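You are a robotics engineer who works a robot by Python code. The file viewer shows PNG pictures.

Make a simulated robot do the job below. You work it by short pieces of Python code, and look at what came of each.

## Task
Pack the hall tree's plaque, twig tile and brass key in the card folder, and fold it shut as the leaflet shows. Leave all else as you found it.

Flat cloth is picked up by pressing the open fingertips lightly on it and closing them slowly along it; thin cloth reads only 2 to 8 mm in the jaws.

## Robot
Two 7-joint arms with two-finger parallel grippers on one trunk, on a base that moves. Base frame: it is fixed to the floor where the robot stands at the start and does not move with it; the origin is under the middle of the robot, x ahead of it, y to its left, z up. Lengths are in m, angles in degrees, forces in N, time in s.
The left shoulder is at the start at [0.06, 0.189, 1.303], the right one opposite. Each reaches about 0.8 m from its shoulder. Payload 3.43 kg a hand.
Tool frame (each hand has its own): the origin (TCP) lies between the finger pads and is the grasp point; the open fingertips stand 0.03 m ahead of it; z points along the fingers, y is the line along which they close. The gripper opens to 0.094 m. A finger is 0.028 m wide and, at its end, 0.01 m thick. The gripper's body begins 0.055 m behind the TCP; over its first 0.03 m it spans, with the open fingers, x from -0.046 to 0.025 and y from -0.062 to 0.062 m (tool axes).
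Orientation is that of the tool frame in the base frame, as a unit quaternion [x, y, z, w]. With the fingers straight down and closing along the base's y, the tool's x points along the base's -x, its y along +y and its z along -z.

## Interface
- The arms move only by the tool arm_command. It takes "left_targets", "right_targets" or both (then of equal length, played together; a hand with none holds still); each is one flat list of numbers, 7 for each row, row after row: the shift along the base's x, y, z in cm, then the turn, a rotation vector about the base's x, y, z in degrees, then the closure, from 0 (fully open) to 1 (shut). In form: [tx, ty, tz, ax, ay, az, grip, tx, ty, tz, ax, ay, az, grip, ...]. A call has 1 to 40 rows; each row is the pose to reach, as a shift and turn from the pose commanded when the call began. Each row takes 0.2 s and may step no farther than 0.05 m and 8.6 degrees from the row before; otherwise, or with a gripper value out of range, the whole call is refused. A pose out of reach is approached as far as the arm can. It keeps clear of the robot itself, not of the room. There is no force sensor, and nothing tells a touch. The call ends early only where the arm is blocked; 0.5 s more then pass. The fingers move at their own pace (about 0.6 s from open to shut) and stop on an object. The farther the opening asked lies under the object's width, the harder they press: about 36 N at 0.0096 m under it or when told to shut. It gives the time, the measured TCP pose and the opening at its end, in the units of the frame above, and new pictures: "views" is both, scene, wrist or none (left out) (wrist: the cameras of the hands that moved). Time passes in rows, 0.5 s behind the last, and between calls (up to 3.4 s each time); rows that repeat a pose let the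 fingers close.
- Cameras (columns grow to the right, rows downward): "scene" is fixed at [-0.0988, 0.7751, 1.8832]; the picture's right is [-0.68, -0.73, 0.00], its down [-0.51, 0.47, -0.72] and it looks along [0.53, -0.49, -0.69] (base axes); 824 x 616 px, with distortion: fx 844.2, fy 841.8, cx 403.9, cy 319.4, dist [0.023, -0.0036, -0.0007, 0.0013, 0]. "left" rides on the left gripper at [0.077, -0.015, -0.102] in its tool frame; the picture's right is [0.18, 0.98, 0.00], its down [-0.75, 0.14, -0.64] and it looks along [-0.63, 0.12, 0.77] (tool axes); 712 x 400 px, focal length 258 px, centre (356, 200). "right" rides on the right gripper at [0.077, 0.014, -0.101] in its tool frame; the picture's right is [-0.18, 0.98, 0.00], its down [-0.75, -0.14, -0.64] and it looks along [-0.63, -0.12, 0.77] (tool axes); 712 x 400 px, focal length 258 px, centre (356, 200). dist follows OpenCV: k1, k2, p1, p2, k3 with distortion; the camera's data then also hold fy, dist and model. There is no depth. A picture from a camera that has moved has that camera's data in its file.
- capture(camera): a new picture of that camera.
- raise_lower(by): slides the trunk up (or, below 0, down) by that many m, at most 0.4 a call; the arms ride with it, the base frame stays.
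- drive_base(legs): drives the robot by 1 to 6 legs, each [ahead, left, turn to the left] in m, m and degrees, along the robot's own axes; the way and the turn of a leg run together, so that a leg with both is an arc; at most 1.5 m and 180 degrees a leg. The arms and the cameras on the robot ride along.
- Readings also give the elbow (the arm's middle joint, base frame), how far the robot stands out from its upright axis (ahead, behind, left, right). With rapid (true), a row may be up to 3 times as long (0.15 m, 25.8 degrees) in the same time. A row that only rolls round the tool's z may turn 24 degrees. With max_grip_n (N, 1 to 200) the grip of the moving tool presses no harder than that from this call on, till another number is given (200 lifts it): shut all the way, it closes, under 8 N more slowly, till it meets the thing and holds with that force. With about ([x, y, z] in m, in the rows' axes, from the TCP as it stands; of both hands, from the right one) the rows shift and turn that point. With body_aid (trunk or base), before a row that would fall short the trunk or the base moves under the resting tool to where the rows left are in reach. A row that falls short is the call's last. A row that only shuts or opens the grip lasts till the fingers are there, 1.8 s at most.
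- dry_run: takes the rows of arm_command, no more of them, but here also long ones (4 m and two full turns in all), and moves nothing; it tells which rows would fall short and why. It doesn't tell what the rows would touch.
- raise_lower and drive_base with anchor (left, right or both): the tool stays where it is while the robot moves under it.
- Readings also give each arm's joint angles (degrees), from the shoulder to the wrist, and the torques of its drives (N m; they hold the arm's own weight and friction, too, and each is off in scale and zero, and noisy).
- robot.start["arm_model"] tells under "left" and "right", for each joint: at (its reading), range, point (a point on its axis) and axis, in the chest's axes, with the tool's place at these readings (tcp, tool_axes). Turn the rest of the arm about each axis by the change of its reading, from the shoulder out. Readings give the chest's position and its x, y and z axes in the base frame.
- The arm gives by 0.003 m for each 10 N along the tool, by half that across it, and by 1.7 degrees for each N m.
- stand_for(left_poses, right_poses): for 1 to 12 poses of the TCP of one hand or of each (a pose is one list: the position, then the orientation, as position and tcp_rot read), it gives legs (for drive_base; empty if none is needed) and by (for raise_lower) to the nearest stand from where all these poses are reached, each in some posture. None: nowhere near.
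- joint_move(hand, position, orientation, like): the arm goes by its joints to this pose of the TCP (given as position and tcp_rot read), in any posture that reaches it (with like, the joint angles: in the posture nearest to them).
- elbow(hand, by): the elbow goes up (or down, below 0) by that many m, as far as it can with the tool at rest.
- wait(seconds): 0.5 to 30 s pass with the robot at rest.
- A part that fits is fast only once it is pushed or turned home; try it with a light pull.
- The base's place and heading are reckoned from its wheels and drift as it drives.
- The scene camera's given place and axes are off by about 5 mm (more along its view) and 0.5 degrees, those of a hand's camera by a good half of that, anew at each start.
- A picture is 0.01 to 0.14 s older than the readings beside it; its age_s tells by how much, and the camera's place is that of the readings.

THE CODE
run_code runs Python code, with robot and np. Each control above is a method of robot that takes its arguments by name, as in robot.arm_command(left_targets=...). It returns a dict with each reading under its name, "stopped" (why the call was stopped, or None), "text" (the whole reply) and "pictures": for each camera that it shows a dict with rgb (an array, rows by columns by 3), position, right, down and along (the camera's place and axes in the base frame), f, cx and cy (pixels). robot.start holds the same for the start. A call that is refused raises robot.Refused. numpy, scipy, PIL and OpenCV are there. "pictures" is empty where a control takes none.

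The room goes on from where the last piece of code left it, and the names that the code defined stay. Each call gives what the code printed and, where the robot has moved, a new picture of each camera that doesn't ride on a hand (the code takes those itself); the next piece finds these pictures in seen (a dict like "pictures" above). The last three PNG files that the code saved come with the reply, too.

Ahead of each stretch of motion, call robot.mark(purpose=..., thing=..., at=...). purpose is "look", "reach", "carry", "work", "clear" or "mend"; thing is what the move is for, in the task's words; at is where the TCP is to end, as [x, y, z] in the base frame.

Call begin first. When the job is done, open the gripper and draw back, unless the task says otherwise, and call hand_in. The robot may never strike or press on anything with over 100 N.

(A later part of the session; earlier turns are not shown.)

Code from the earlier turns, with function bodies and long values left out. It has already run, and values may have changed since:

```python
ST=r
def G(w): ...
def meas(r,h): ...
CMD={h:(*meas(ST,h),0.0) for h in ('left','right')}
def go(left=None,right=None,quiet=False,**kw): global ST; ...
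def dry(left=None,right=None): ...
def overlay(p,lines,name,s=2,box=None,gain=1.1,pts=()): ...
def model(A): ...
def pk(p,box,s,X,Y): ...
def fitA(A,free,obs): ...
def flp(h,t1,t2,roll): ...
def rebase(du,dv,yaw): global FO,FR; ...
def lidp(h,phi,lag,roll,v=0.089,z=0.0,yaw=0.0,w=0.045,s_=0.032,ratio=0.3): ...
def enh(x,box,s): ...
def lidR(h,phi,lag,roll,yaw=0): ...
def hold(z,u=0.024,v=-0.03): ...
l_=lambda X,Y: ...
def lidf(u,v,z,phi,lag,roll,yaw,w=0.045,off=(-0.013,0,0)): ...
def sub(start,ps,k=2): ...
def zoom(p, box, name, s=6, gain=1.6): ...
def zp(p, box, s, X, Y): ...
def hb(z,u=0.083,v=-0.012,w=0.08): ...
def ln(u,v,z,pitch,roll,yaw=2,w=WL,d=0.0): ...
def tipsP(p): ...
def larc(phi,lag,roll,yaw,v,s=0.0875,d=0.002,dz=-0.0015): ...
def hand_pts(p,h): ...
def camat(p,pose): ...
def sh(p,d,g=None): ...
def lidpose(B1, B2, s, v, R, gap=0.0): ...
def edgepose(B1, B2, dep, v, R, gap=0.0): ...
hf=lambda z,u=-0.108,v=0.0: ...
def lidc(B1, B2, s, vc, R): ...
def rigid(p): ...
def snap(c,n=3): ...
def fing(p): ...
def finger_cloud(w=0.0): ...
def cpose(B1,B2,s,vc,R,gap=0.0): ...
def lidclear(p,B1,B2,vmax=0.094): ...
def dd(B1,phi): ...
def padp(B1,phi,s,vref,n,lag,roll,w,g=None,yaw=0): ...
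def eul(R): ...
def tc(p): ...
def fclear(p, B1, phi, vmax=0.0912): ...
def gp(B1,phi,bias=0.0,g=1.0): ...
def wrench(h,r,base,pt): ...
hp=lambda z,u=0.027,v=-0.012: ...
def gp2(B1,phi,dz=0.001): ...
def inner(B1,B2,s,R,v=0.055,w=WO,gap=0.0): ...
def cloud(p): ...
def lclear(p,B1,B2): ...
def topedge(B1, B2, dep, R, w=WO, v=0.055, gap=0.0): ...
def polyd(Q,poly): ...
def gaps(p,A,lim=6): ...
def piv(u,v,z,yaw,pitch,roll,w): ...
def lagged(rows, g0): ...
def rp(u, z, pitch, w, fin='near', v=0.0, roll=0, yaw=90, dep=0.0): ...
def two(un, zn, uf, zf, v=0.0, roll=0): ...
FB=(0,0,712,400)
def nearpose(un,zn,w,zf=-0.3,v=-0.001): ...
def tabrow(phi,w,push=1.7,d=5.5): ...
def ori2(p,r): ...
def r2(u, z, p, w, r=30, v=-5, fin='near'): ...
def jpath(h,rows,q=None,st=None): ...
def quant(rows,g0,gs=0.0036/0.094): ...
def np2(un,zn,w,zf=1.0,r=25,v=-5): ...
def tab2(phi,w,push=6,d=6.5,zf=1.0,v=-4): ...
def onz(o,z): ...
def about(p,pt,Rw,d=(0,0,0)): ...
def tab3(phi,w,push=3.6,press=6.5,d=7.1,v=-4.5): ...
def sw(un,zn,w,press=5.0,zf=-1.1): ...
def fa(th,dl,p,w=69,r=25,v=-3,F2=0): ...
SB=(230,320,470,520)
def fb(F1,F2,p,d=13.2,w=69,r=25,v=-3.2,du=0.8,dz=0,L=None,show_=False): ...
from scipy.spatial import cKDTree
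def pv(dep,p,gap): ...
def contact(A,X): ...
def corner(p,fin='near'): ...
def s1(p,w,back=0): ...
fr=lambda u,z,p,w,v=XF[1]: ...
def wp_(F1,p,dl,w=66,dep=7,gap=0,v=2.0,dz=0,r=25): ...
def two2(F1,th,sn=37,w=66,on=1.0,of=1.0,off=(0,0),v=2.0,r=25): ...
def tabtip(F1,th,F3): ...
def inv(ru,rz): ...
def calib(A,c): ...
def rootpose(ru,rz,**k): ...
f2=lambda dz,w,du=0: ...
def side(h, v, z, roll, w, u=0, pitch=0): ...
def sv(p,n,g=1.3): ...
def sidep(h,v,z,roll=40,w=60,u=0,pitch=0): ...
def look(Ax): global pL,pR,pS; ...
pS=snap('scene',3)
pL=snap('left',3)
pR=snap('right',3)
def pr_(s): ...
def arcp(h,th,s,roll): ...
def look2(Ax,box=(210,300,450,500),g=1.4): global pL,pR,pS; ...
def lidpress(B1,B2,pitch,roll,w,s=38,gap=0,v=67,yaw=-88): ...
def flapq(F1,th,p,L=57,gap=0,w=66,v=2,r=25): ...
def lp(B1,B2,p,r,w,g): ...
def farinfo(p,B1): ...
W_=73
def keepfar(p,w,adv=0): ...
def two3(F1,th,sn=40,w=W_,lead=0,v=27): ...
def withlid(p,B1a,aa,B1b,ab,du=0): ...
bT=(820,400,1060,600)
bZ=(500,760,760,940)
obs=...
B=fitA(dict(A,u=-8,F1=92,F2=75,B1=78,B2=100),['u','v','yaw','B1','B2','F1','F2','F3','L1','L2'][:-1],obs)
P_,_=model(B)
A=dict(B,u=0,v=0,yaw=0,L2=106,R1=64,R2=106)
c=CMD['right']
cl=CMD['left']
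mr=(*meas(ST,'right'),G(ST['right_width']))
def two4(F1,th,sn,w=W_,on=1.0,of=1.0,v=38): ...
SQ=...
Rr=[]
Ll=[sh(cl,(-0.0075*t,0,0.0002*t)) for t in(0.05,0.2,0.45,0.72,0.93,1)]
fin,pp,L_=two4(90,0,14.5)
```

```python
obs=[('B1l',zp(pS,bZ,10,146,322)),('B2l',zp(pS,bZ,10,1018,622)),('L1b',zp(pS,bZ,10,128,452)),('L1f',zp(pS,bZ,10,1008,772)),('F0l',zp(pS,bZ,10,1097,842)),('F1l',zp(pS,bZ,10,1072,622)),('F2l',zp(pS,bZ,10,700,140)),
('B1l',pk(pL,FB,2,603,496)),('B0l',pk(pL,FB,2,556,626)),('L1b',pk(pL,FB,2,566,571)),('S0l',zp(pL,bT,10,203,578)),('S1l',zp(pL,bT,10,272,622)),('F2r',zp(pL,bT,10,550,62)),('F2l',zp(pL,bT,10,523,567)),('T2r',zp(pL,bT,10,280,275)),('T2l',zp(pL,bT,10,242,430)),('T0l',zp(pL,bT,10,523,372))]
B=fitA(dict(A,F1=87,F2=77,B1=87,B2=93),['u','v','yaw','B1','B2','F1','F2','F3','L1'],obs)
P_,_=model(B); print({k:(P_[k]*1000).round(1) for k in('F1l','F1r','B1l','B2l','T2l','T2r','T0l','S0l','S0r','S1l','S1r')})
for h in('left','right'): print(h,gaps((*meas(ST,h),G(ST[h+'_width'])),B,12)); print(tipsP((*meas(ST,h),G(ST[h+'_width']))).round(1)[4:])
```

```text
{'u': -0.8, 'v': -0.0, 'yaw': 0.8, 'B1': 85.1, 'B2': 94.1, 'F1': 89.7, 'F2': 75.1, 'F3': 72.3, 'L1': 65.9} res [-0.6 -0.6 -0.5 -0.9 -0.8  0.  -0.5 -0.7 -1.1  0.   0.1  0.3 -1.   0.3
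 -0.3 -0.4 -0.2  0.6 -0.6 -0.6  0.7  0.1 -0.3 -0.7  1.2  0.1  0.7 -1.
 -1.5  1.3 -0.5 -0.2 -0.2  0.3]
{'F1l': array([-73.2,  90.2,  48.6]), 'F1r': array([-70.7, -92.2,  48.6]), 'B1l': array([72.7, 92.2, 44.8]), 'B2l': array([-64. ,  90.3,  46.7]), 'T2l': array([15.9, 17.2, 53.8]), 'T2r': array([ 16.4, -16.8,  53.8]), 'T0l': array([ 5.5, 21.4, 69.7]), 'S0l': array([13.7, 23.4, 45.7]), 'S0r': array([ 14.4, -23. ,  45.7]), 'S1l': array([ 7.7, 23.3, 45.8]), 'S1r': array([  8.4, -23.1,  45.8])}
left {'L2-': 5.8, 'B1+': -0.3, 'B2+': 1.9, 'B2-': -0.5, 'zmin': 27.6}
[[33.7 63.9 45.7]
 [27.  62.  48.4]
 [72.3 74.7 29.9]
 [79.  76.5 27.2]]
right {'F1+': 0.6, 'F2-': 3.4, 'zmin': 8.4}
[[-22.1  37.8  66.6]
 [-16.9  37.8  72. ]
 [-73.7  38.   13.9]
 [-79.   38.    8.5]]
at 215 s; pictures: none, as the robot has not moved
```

```python
rebase(B['u'],B['v'],B['yaw']); A=dict(B,u=0,v=0,yaw=0)
c=CMD['right']; print(corner(c),corner(c,'far'))
Rr=[]
for F1,th,sn,on in[(88,16.5,13.3,1.5),(85.5,15.3,11.8,1.6),(83,14.2,10.8,1.6),(82,13.7,10.5,1.6)]:
    p,pp,L_=two4(F1,th,sn,on=on,v=38); Rr.append(p); print(F1,round(pp,1),round(L_,1),corner(p).round(1),corner(p,'far').round(1),tabtip(F1,th,72)[1].round(1),gaps(p,A,0)['zmin'])
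robot.mark(purpose='work',thing='tab of the card folder',at=Rr[-1][0].tolist())
r=go(right=Rr)
look2(dict(A,F1=82,F2=84.3),box=SB,g=1.3)
zoom(pL,bT,'c.png',s=10,gain=1.7); zoom(pS,bZ,'a.png',s=10,gain=1.8)
```

```text
[-71.82576201  39.00664645  13.33098453] [-21.1937698   38.29964453  65.91331533]
88 45.8 53.1 [-72.9  38.   12.2] [-22.   38.   64.6] [15.4 55.8] 6.6
85.5 46.5 53.8 [-73.4  38.   10.6] [-23.2  38.   63.6] [13.4 53.8] 4.9
83 46.8 55.1 [-73.8  38.    9.5] [-23.8  38.   62.7] [11.3 51.9] 3.7
82 46.7 55.8 [-73.9  38.    9.2] [-23.9  38.   62.3] [10.5 51. ] 3.4
left tip [60.  57.2 43.8] err [1.4 0.8 1.4] aerr [-0.  -0.2  0.2] w 0.0429 q [1.4, 59.9, 15.6, 80.4, 54.1, 43.2, -103.2] tq [-1.34, -13.16, -5.97, -0.13, -0.11, 1.04, 0.15]
right tip [-54.5  50.3  40.5] err [-1.3  0.1  1. ] aerr [-0.1  0.2  0.1] w 0.0737 q [-23.7, 22.5, 82.2, 80.6, -22.6, -56.4, -70.8] tq [-0.3, -9.65, -7.02, -2.62, 0.42, -1.35, -0.12]
at 216 s; pictures: scene, b.png, c.png, a.png
```

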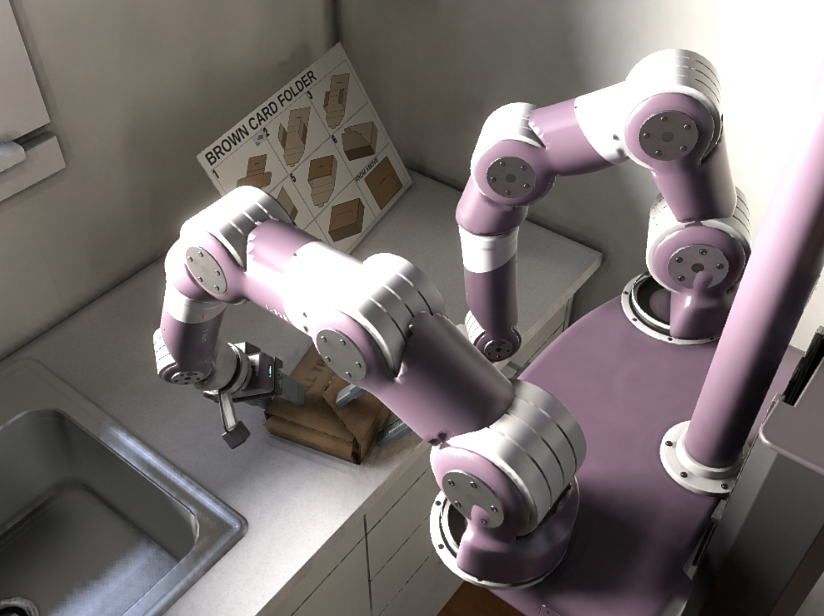

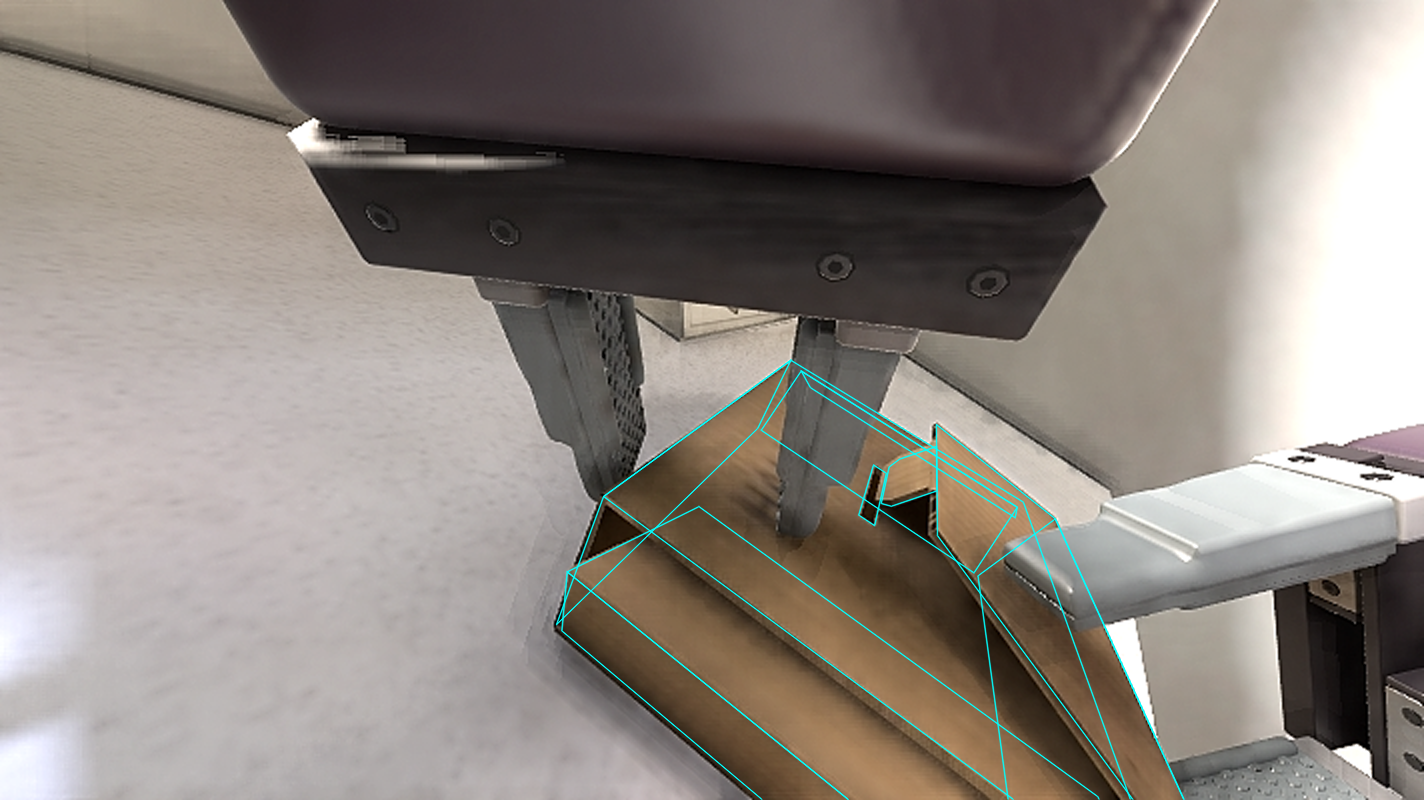

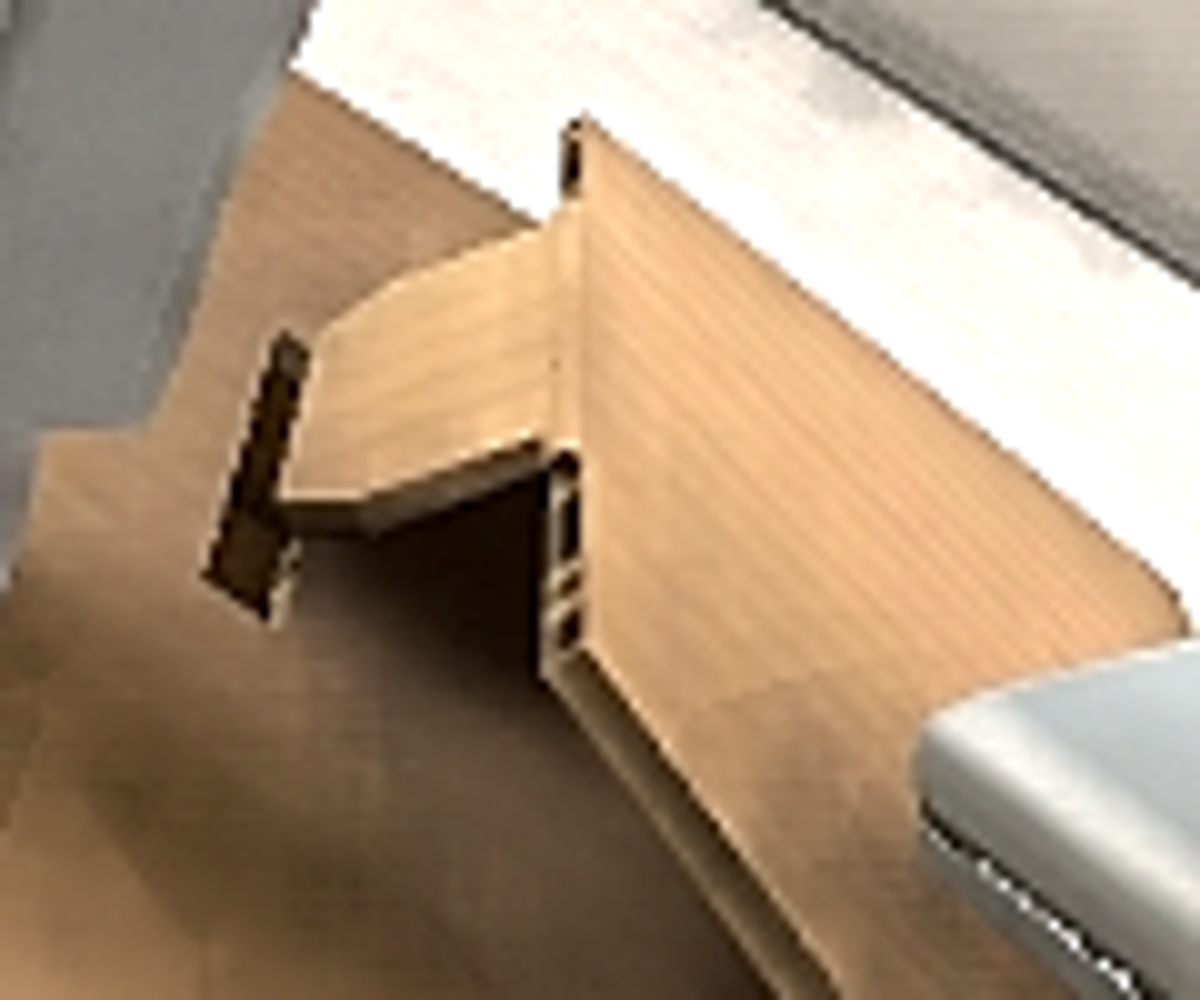

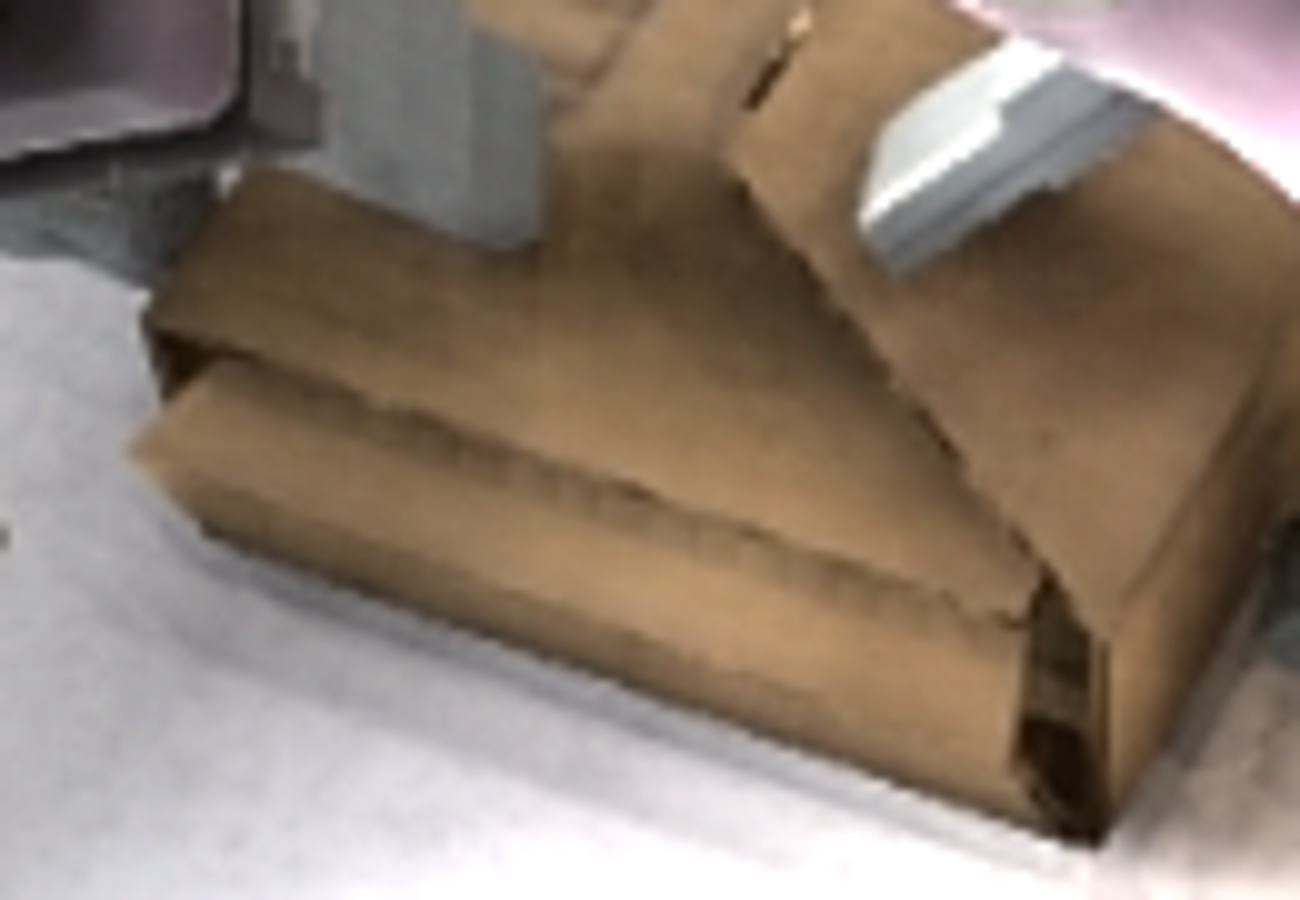

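```python
cl=CMD['left']; Rr=[]
for F1,th,on in[(82.8,11.6,1.5),(84,9.3,1.3),(86,7,1.1),(87.5,4.5,0.9),(89,2,0.6),(90,0,0.4),(90,-1,0.3)]:
    p,pp,L_=two4(F1,th,10.5,on=on,v=38); Rr.append(p); print(F1,round(pp,1),round(L_,1),corner(p).round(1),corner(p,'far').round(1),[x.round(1) for x in tabtip(F1,th,72)])
Ll=[sh(cl,(-0.0033*t,0,0)) for t in(0,0,0,0.2,0.55,0.9,1)]
robot.mark(purpose='work',thing='tab of the card folder',at=Rr[-1][0].tolist())
r=go(Ll,Rr)
look2(dict(A,F1=90,F2=90,B1=89.5,B2=90.5,F3=85),box=SB,g=1.3)
zoom(pL,bT,'c.png',s=10,gain=1.7); zoom(pS,bZ,'a.png',s=10,gain=1.8)
```

```text
82.8 44.7 56.7 [-73.7  38.    9.2] [-21.8  38.   60.6] [array([ 1.8, 64.4]), array([11.2, 47.9])]
84 42.5 57.5 [-73.3  38.    9.3] [-19.5  38.   58.6] [array([ 3.5, 61.4]), array([12.2, 44.5])]
86 40.2 57.9 [-72.7  38.    9.4] [-17.   38.   56.5] [array([ 5.6, 58.3]), array([13.7, 41.1])]
87.5 37.8 58.8 [-72.3  38.    9.5] [-14.6  38.   54.2] [array([ 7.3, 54.9]), array([14.6, 37.3])]
89 35.3 59.7 [-71.7  38.    9.5] [-12.1  38.   51.7] [array([ 8.8, 51.4]), array([15.3, 33.6])]
90 33.3 60.6 [-71.3  38.    9.5] [-10.3  38.   49.6] [array([ 9.7, 48.6]), array([15.6, 30.5])]
90 32.3 61.4 [-71.2  38.    9.5] [-9.5 38.  48.5] [array([ 9.7, 47.2]), array([15.2, 29. ])]
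left tip [59.  55.7 44.1] err [ 3.5 -0.7  1.8] aerr [ 0.1 -0.6  0.4] w 0.043 q [1.3, 59.3, 16.0, 81.0, 54.8, 42.6, -103.8] tq [-2.8, -13.03, -4.69, 1.5, -0.15, 1.8, 0.06]
right tip [-45.   50.5  35.1] err [-1.5  0.2  1.3] aerr [0.1 0.1 0.2] w 0.0743 q [-21.9, 24.1, 70.8, 83.1, -36.0, -38.5, -54.3] tq [0.01, -11.11, -8.77, -4.18, 0.77, -1.39, -0.2]
at 218 s; pictures: scene, b.png, c.png, a.png
```

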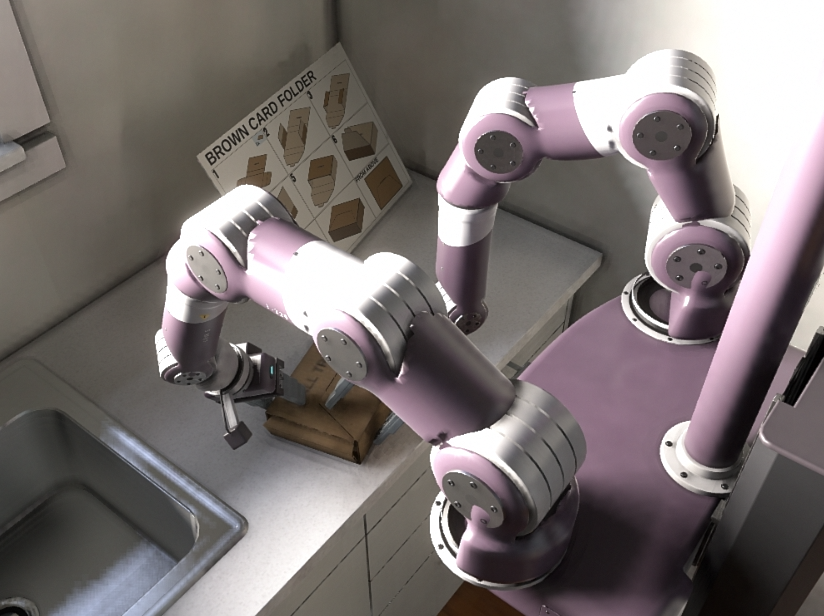

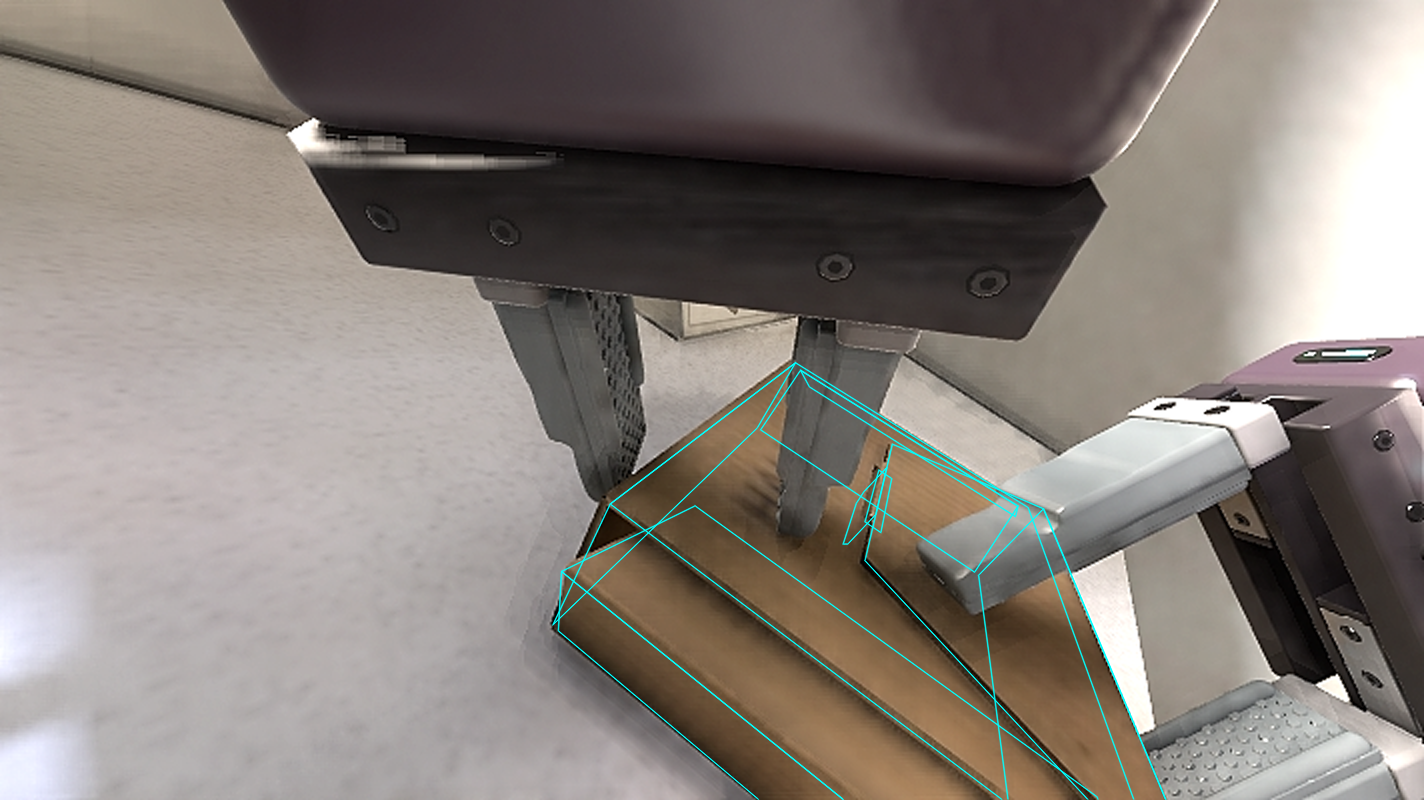

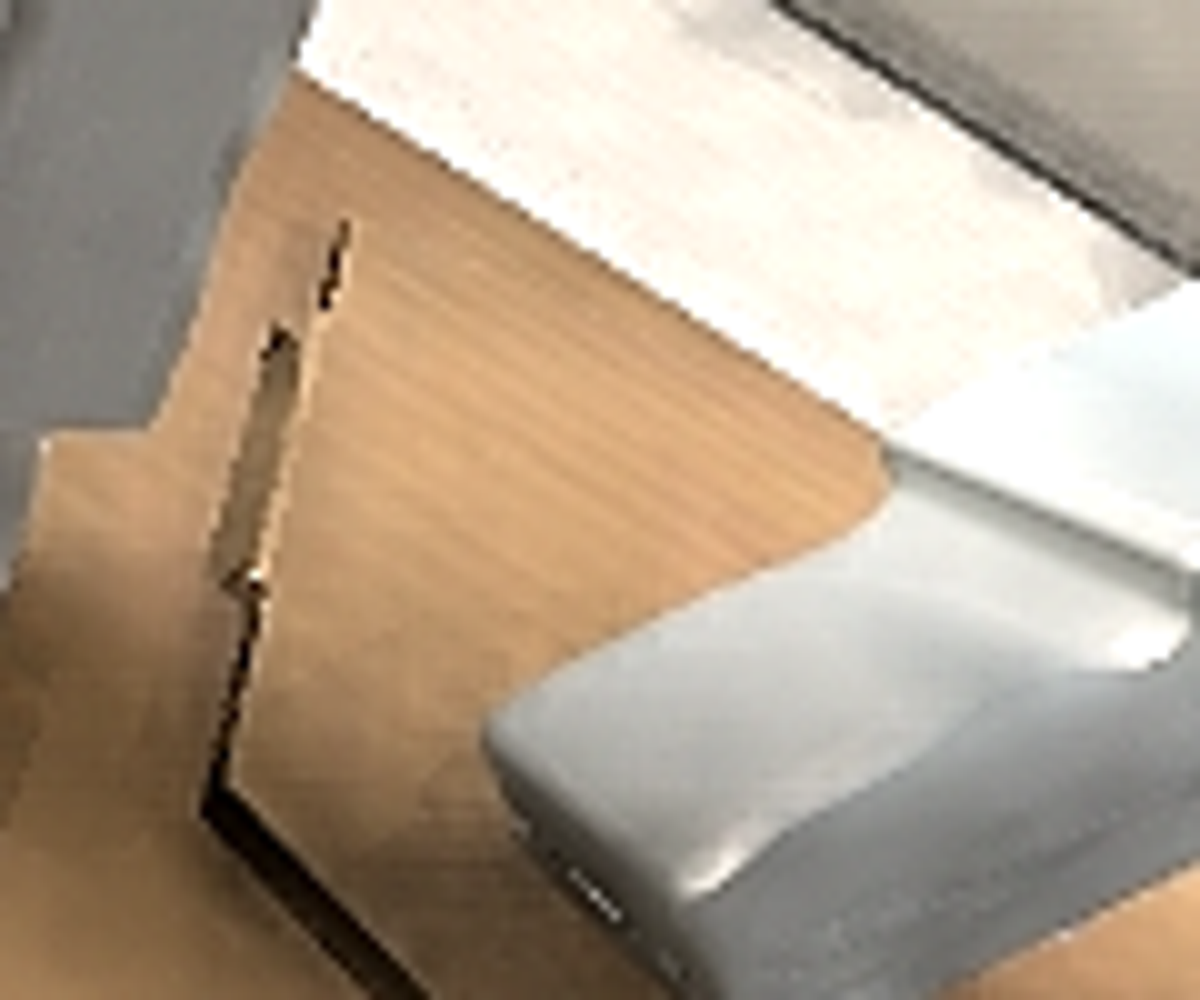

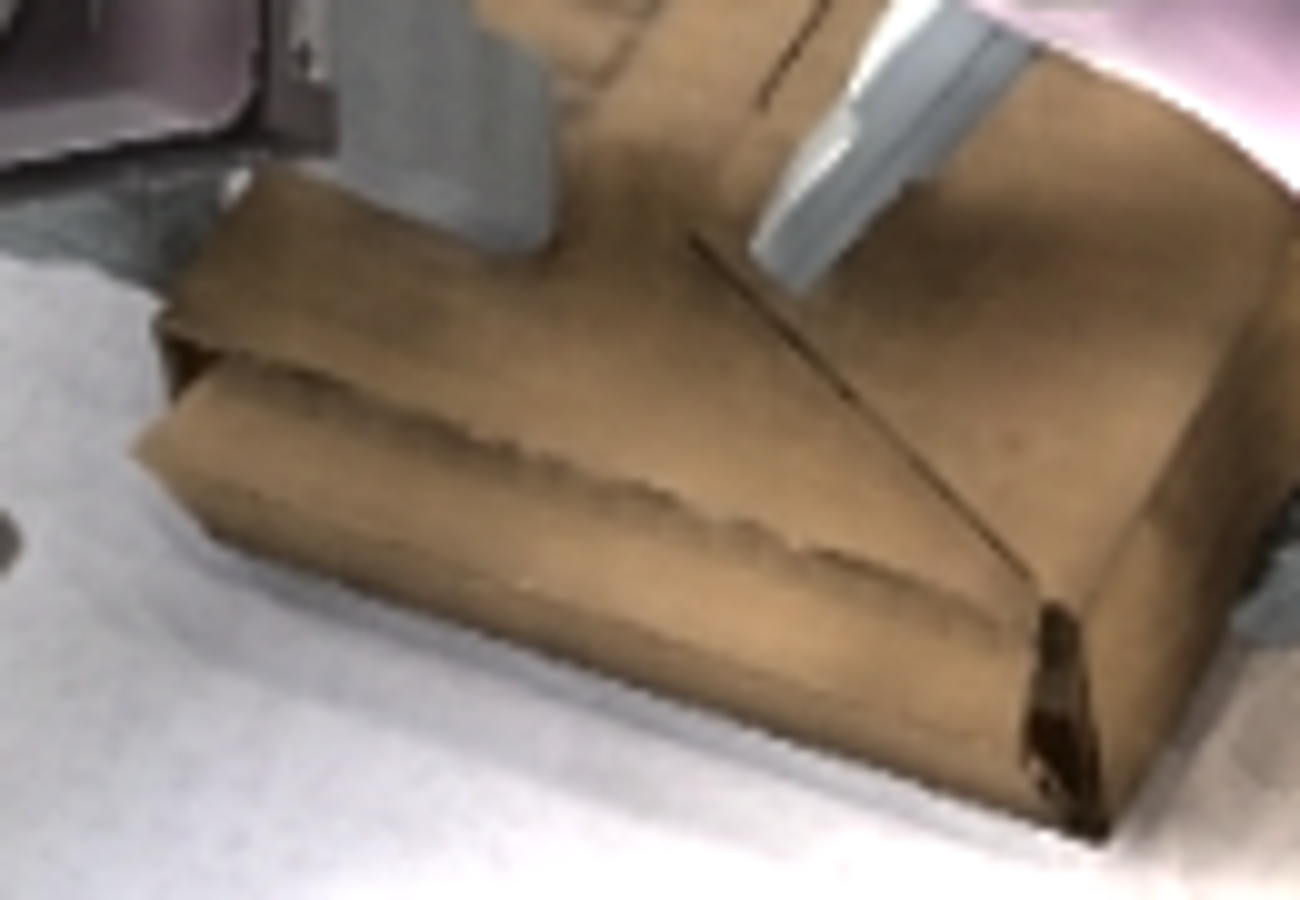

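```python
obs=[('B1l',zp(pS,bZ,10,157,325)),('L1b',zp(pS,bZ,10,133,452)),('L1f',zp(pS,bZ,10,1020,770)),('F0l',zp(pS,bZ,10,1103,838)),('F1l',zp(pS,bZ,10,1072,615)),('F2l',zp(pS,bZ,10,688,232)),
('B1l',pk(pL,FB,2,605,499)),('B0l',pk(pL,FB,2,552,626)),('L1b',pk(pL,FB,2,563,571)),('F2r',zp(pL,bT,10,345,225)),('F2l',zp(pL,bT,10,215,797)),('S0l',zp(pL,bT,10,208,578)),('S0r',zp(pL,bT,10,278,325))]
B=fitA(dict(A,F1=90,F2=90,B1=87,B2=93,F3=75),['u','v','yaw','B1','B2','F1','F2','L1'],obs)
P_,PAN=model(B); print({k:(P_[k]*1000).round(1) for k in('F1l','B1l','B2l','T0l','S0l','S1l','L1f')})
overlay(pR,PAN,'c.png',s=2,gain=1.3); overlay(pL,PAN,'b.png',s=2,gain=1.3); overlay(pS,[],'a.png',s=5,box=SB,gain=1.4)
for h in('left','right'): print(h,gaps((*meas(ST,h),G(ST[h+'_width'])),B,12)); print(tipsP((*meas(ST,h),G(ST[h+'_width']))).round(1)[4:])
```

```text
{'u': 0.2, 'v': -0.5, 'yaw': 0.4, 'B1': 87.1, 'B2': 91.9, 'F1': 90.6, 'F2': 89.9, 'L1': 66.2} res [-0.5 -0.5 -0.9 -0.  -1.  -1.  -1.1 -0.   0.2  0.4 -0.7  0.2  0.  -0.6
 -0.9  0.4 -0.4 -0.5 -0.2  0.8  0.1 -0.5  0.  -0.   0.1  0.1]
{'F1l': array([-70.8,  90.2,  48.6]), 'B1l': array([72.8, 91.2, 44.9]), 'B2l': array([-64. ,  90.3,  47.3]), 'T0l': array([10.3, 20.9, 47.9]), 'S0l': array([13.3, 22.8, 46. ]), 'S1l': array([ 7.3, 22.7, 46.1]), 'L1f': array([-69.2, 107.7,  37.8])}
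left {'L2-': 6.8, 'B1+': -0.1, 'B2+': 2.5, 'B2-': -0.5, 'zmin': 28.1}
[[34.1 62.  45.9]
 [27.4 60.2 48.6]
 [72.9 72.3 30.4]
 [79.7 74.1 27.7]]
right {'B2-': 2.7, 'F1+': 1.5, 'F2-': 1.0, 'zmin': 6.5}
[[-10.4  37.9  49.9]
 [ -4.   37.9  53.9]
 [-73.2  37.8  10.3]
 [-79.5  37.8   6.3]]
at 218 s; pictures: c.png, b.png, a.png
```

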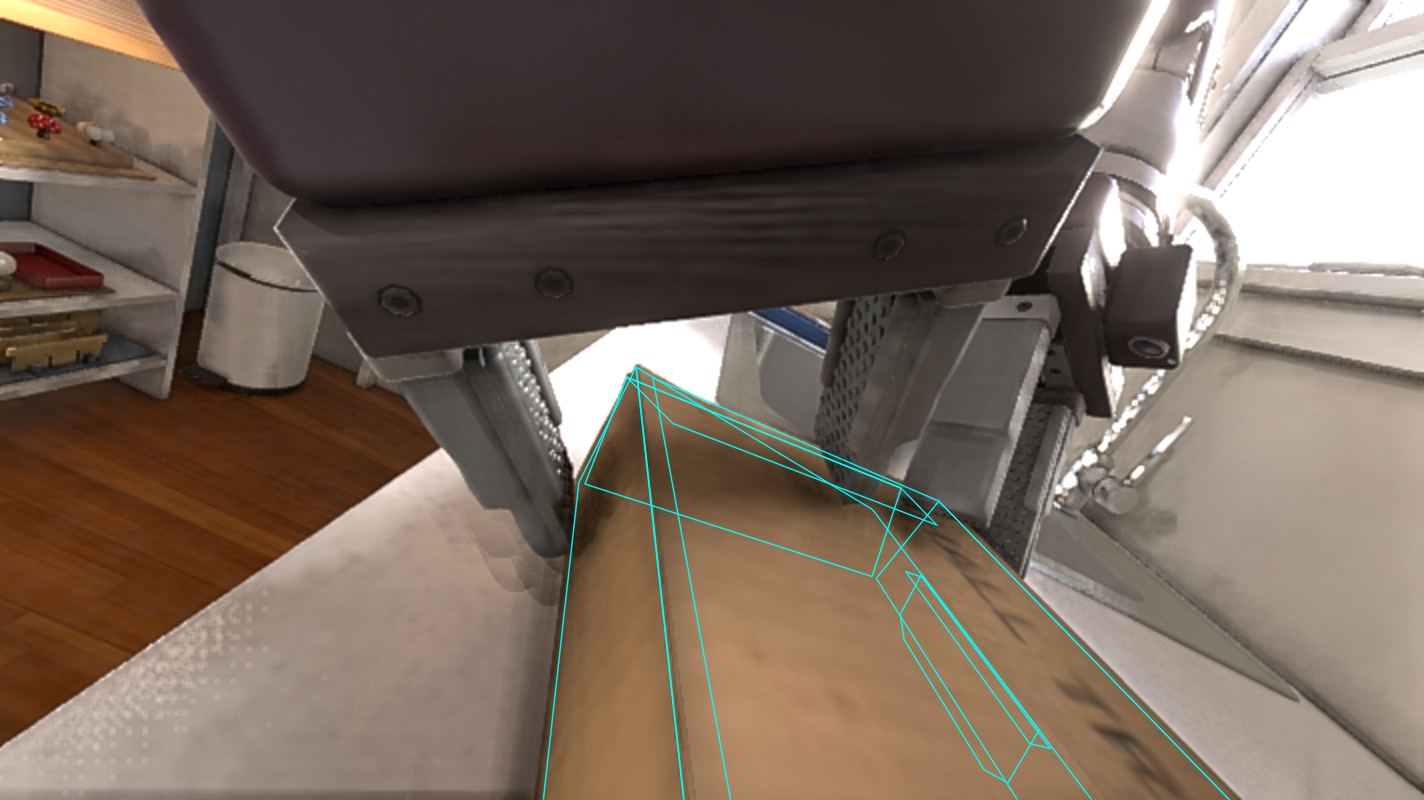

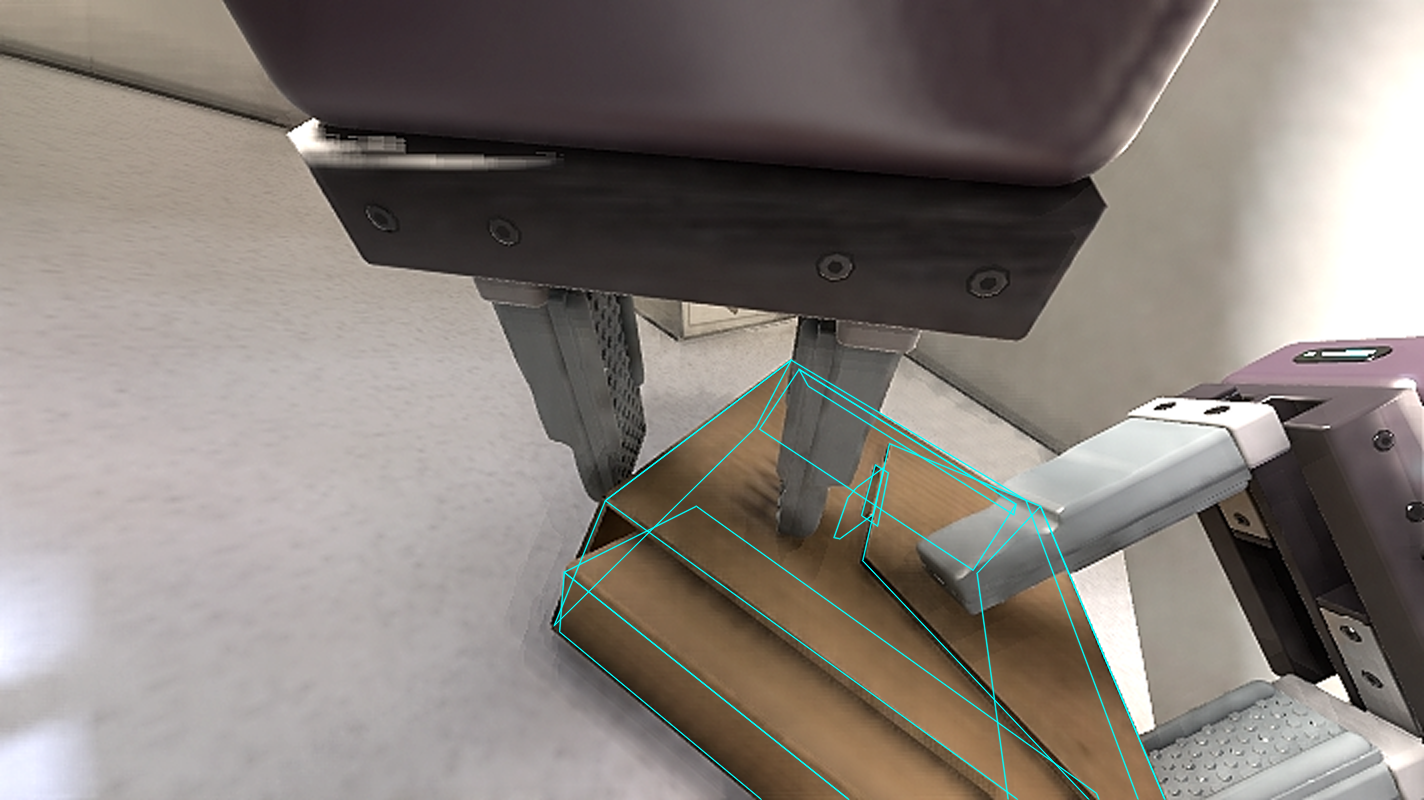

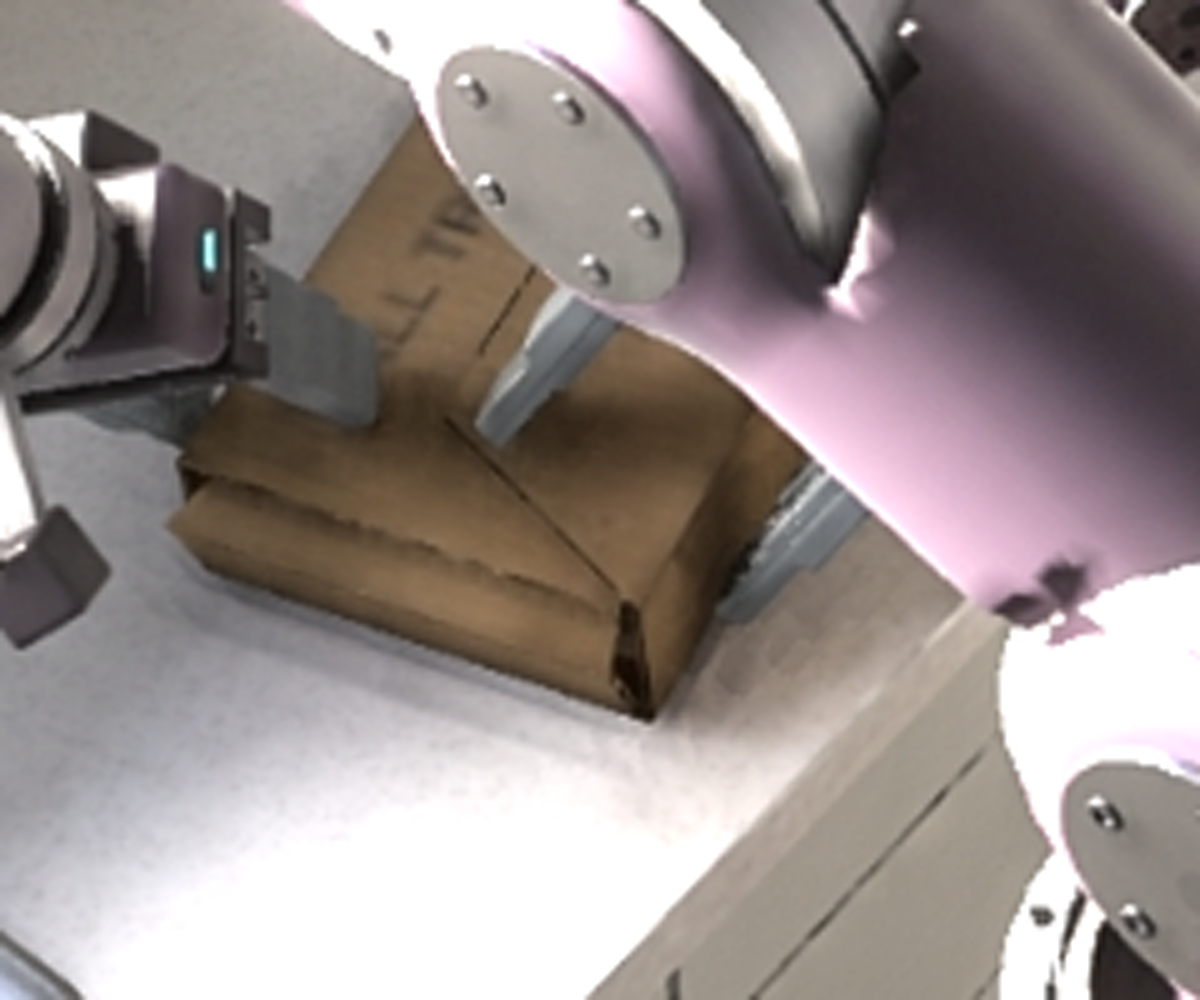

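```python
rebase(B['u'],B['v'],B['yaw']); A=dict(B,u=0,v=0,yaw=0,L2=105,R1=66,R2=105)
cl=CMD['left']; c=CMD['right']; N0=corner(c); print(N0,corner(c,'far'))
Rr=[r2(N0[0]-du,N0[2]+dz,p,W_,25,N0[1]) for du,dz,p in((0.2,0.5,33.8),(0.5,1.2,35.5),(0.7,1.6,36.3))]
Ll=[sh(cl,(0.0018*t,0,0)) for t in(0.4,0.8,1)]
robot.mark(purpose='clear',thing='tab of the card folder',at=Rr[-1][0].tolist())
r=go(Ll,Rr)
look2(A,box=SB,g=1.3)
zoom(pL,bT,'c.png',s=10,gain=1.7)
print(tipsP((*meas(ST,'right'),G(ST['right_width']))).round(1)[4:])
```

```text
[-71.12948151  38.99752377   9.5       ] [-9.44005564 38.56684333 48.52856967]
left tip [59.  55.4 44.1] err [ 1.7 -1.2  1.8] aerr [ 0.3 -0.2  0.2] w 0.0425 q [1.3, 59.5, 15.9, 80.9, 54.5, 42.8, -103.4] tq [-2.01, -12.77, -6.16, -0.14, 0.06, 1.27, 0.08]
right tip [-46.7  51.2  36.5] err [-0.7 -0.  -0.7] aerr [ 0.1  0.5 -0.1] w 0.0741 q [-22.1, 22.7, 74.1, 82.9, -32.0, -42.7, -59.3] tq [-1.12, -12.93, -8.76, -3.99, 0.52, -2.11, -0.14]
[[-13.2  38.4  53.3]
 [ -7.1  38.4  57.7]
 [-73.3  38.6  10. ]
 [-79.4  38.6   5.6]]
at 219 s; pictures: scene, a.png, b.png, c.png
```

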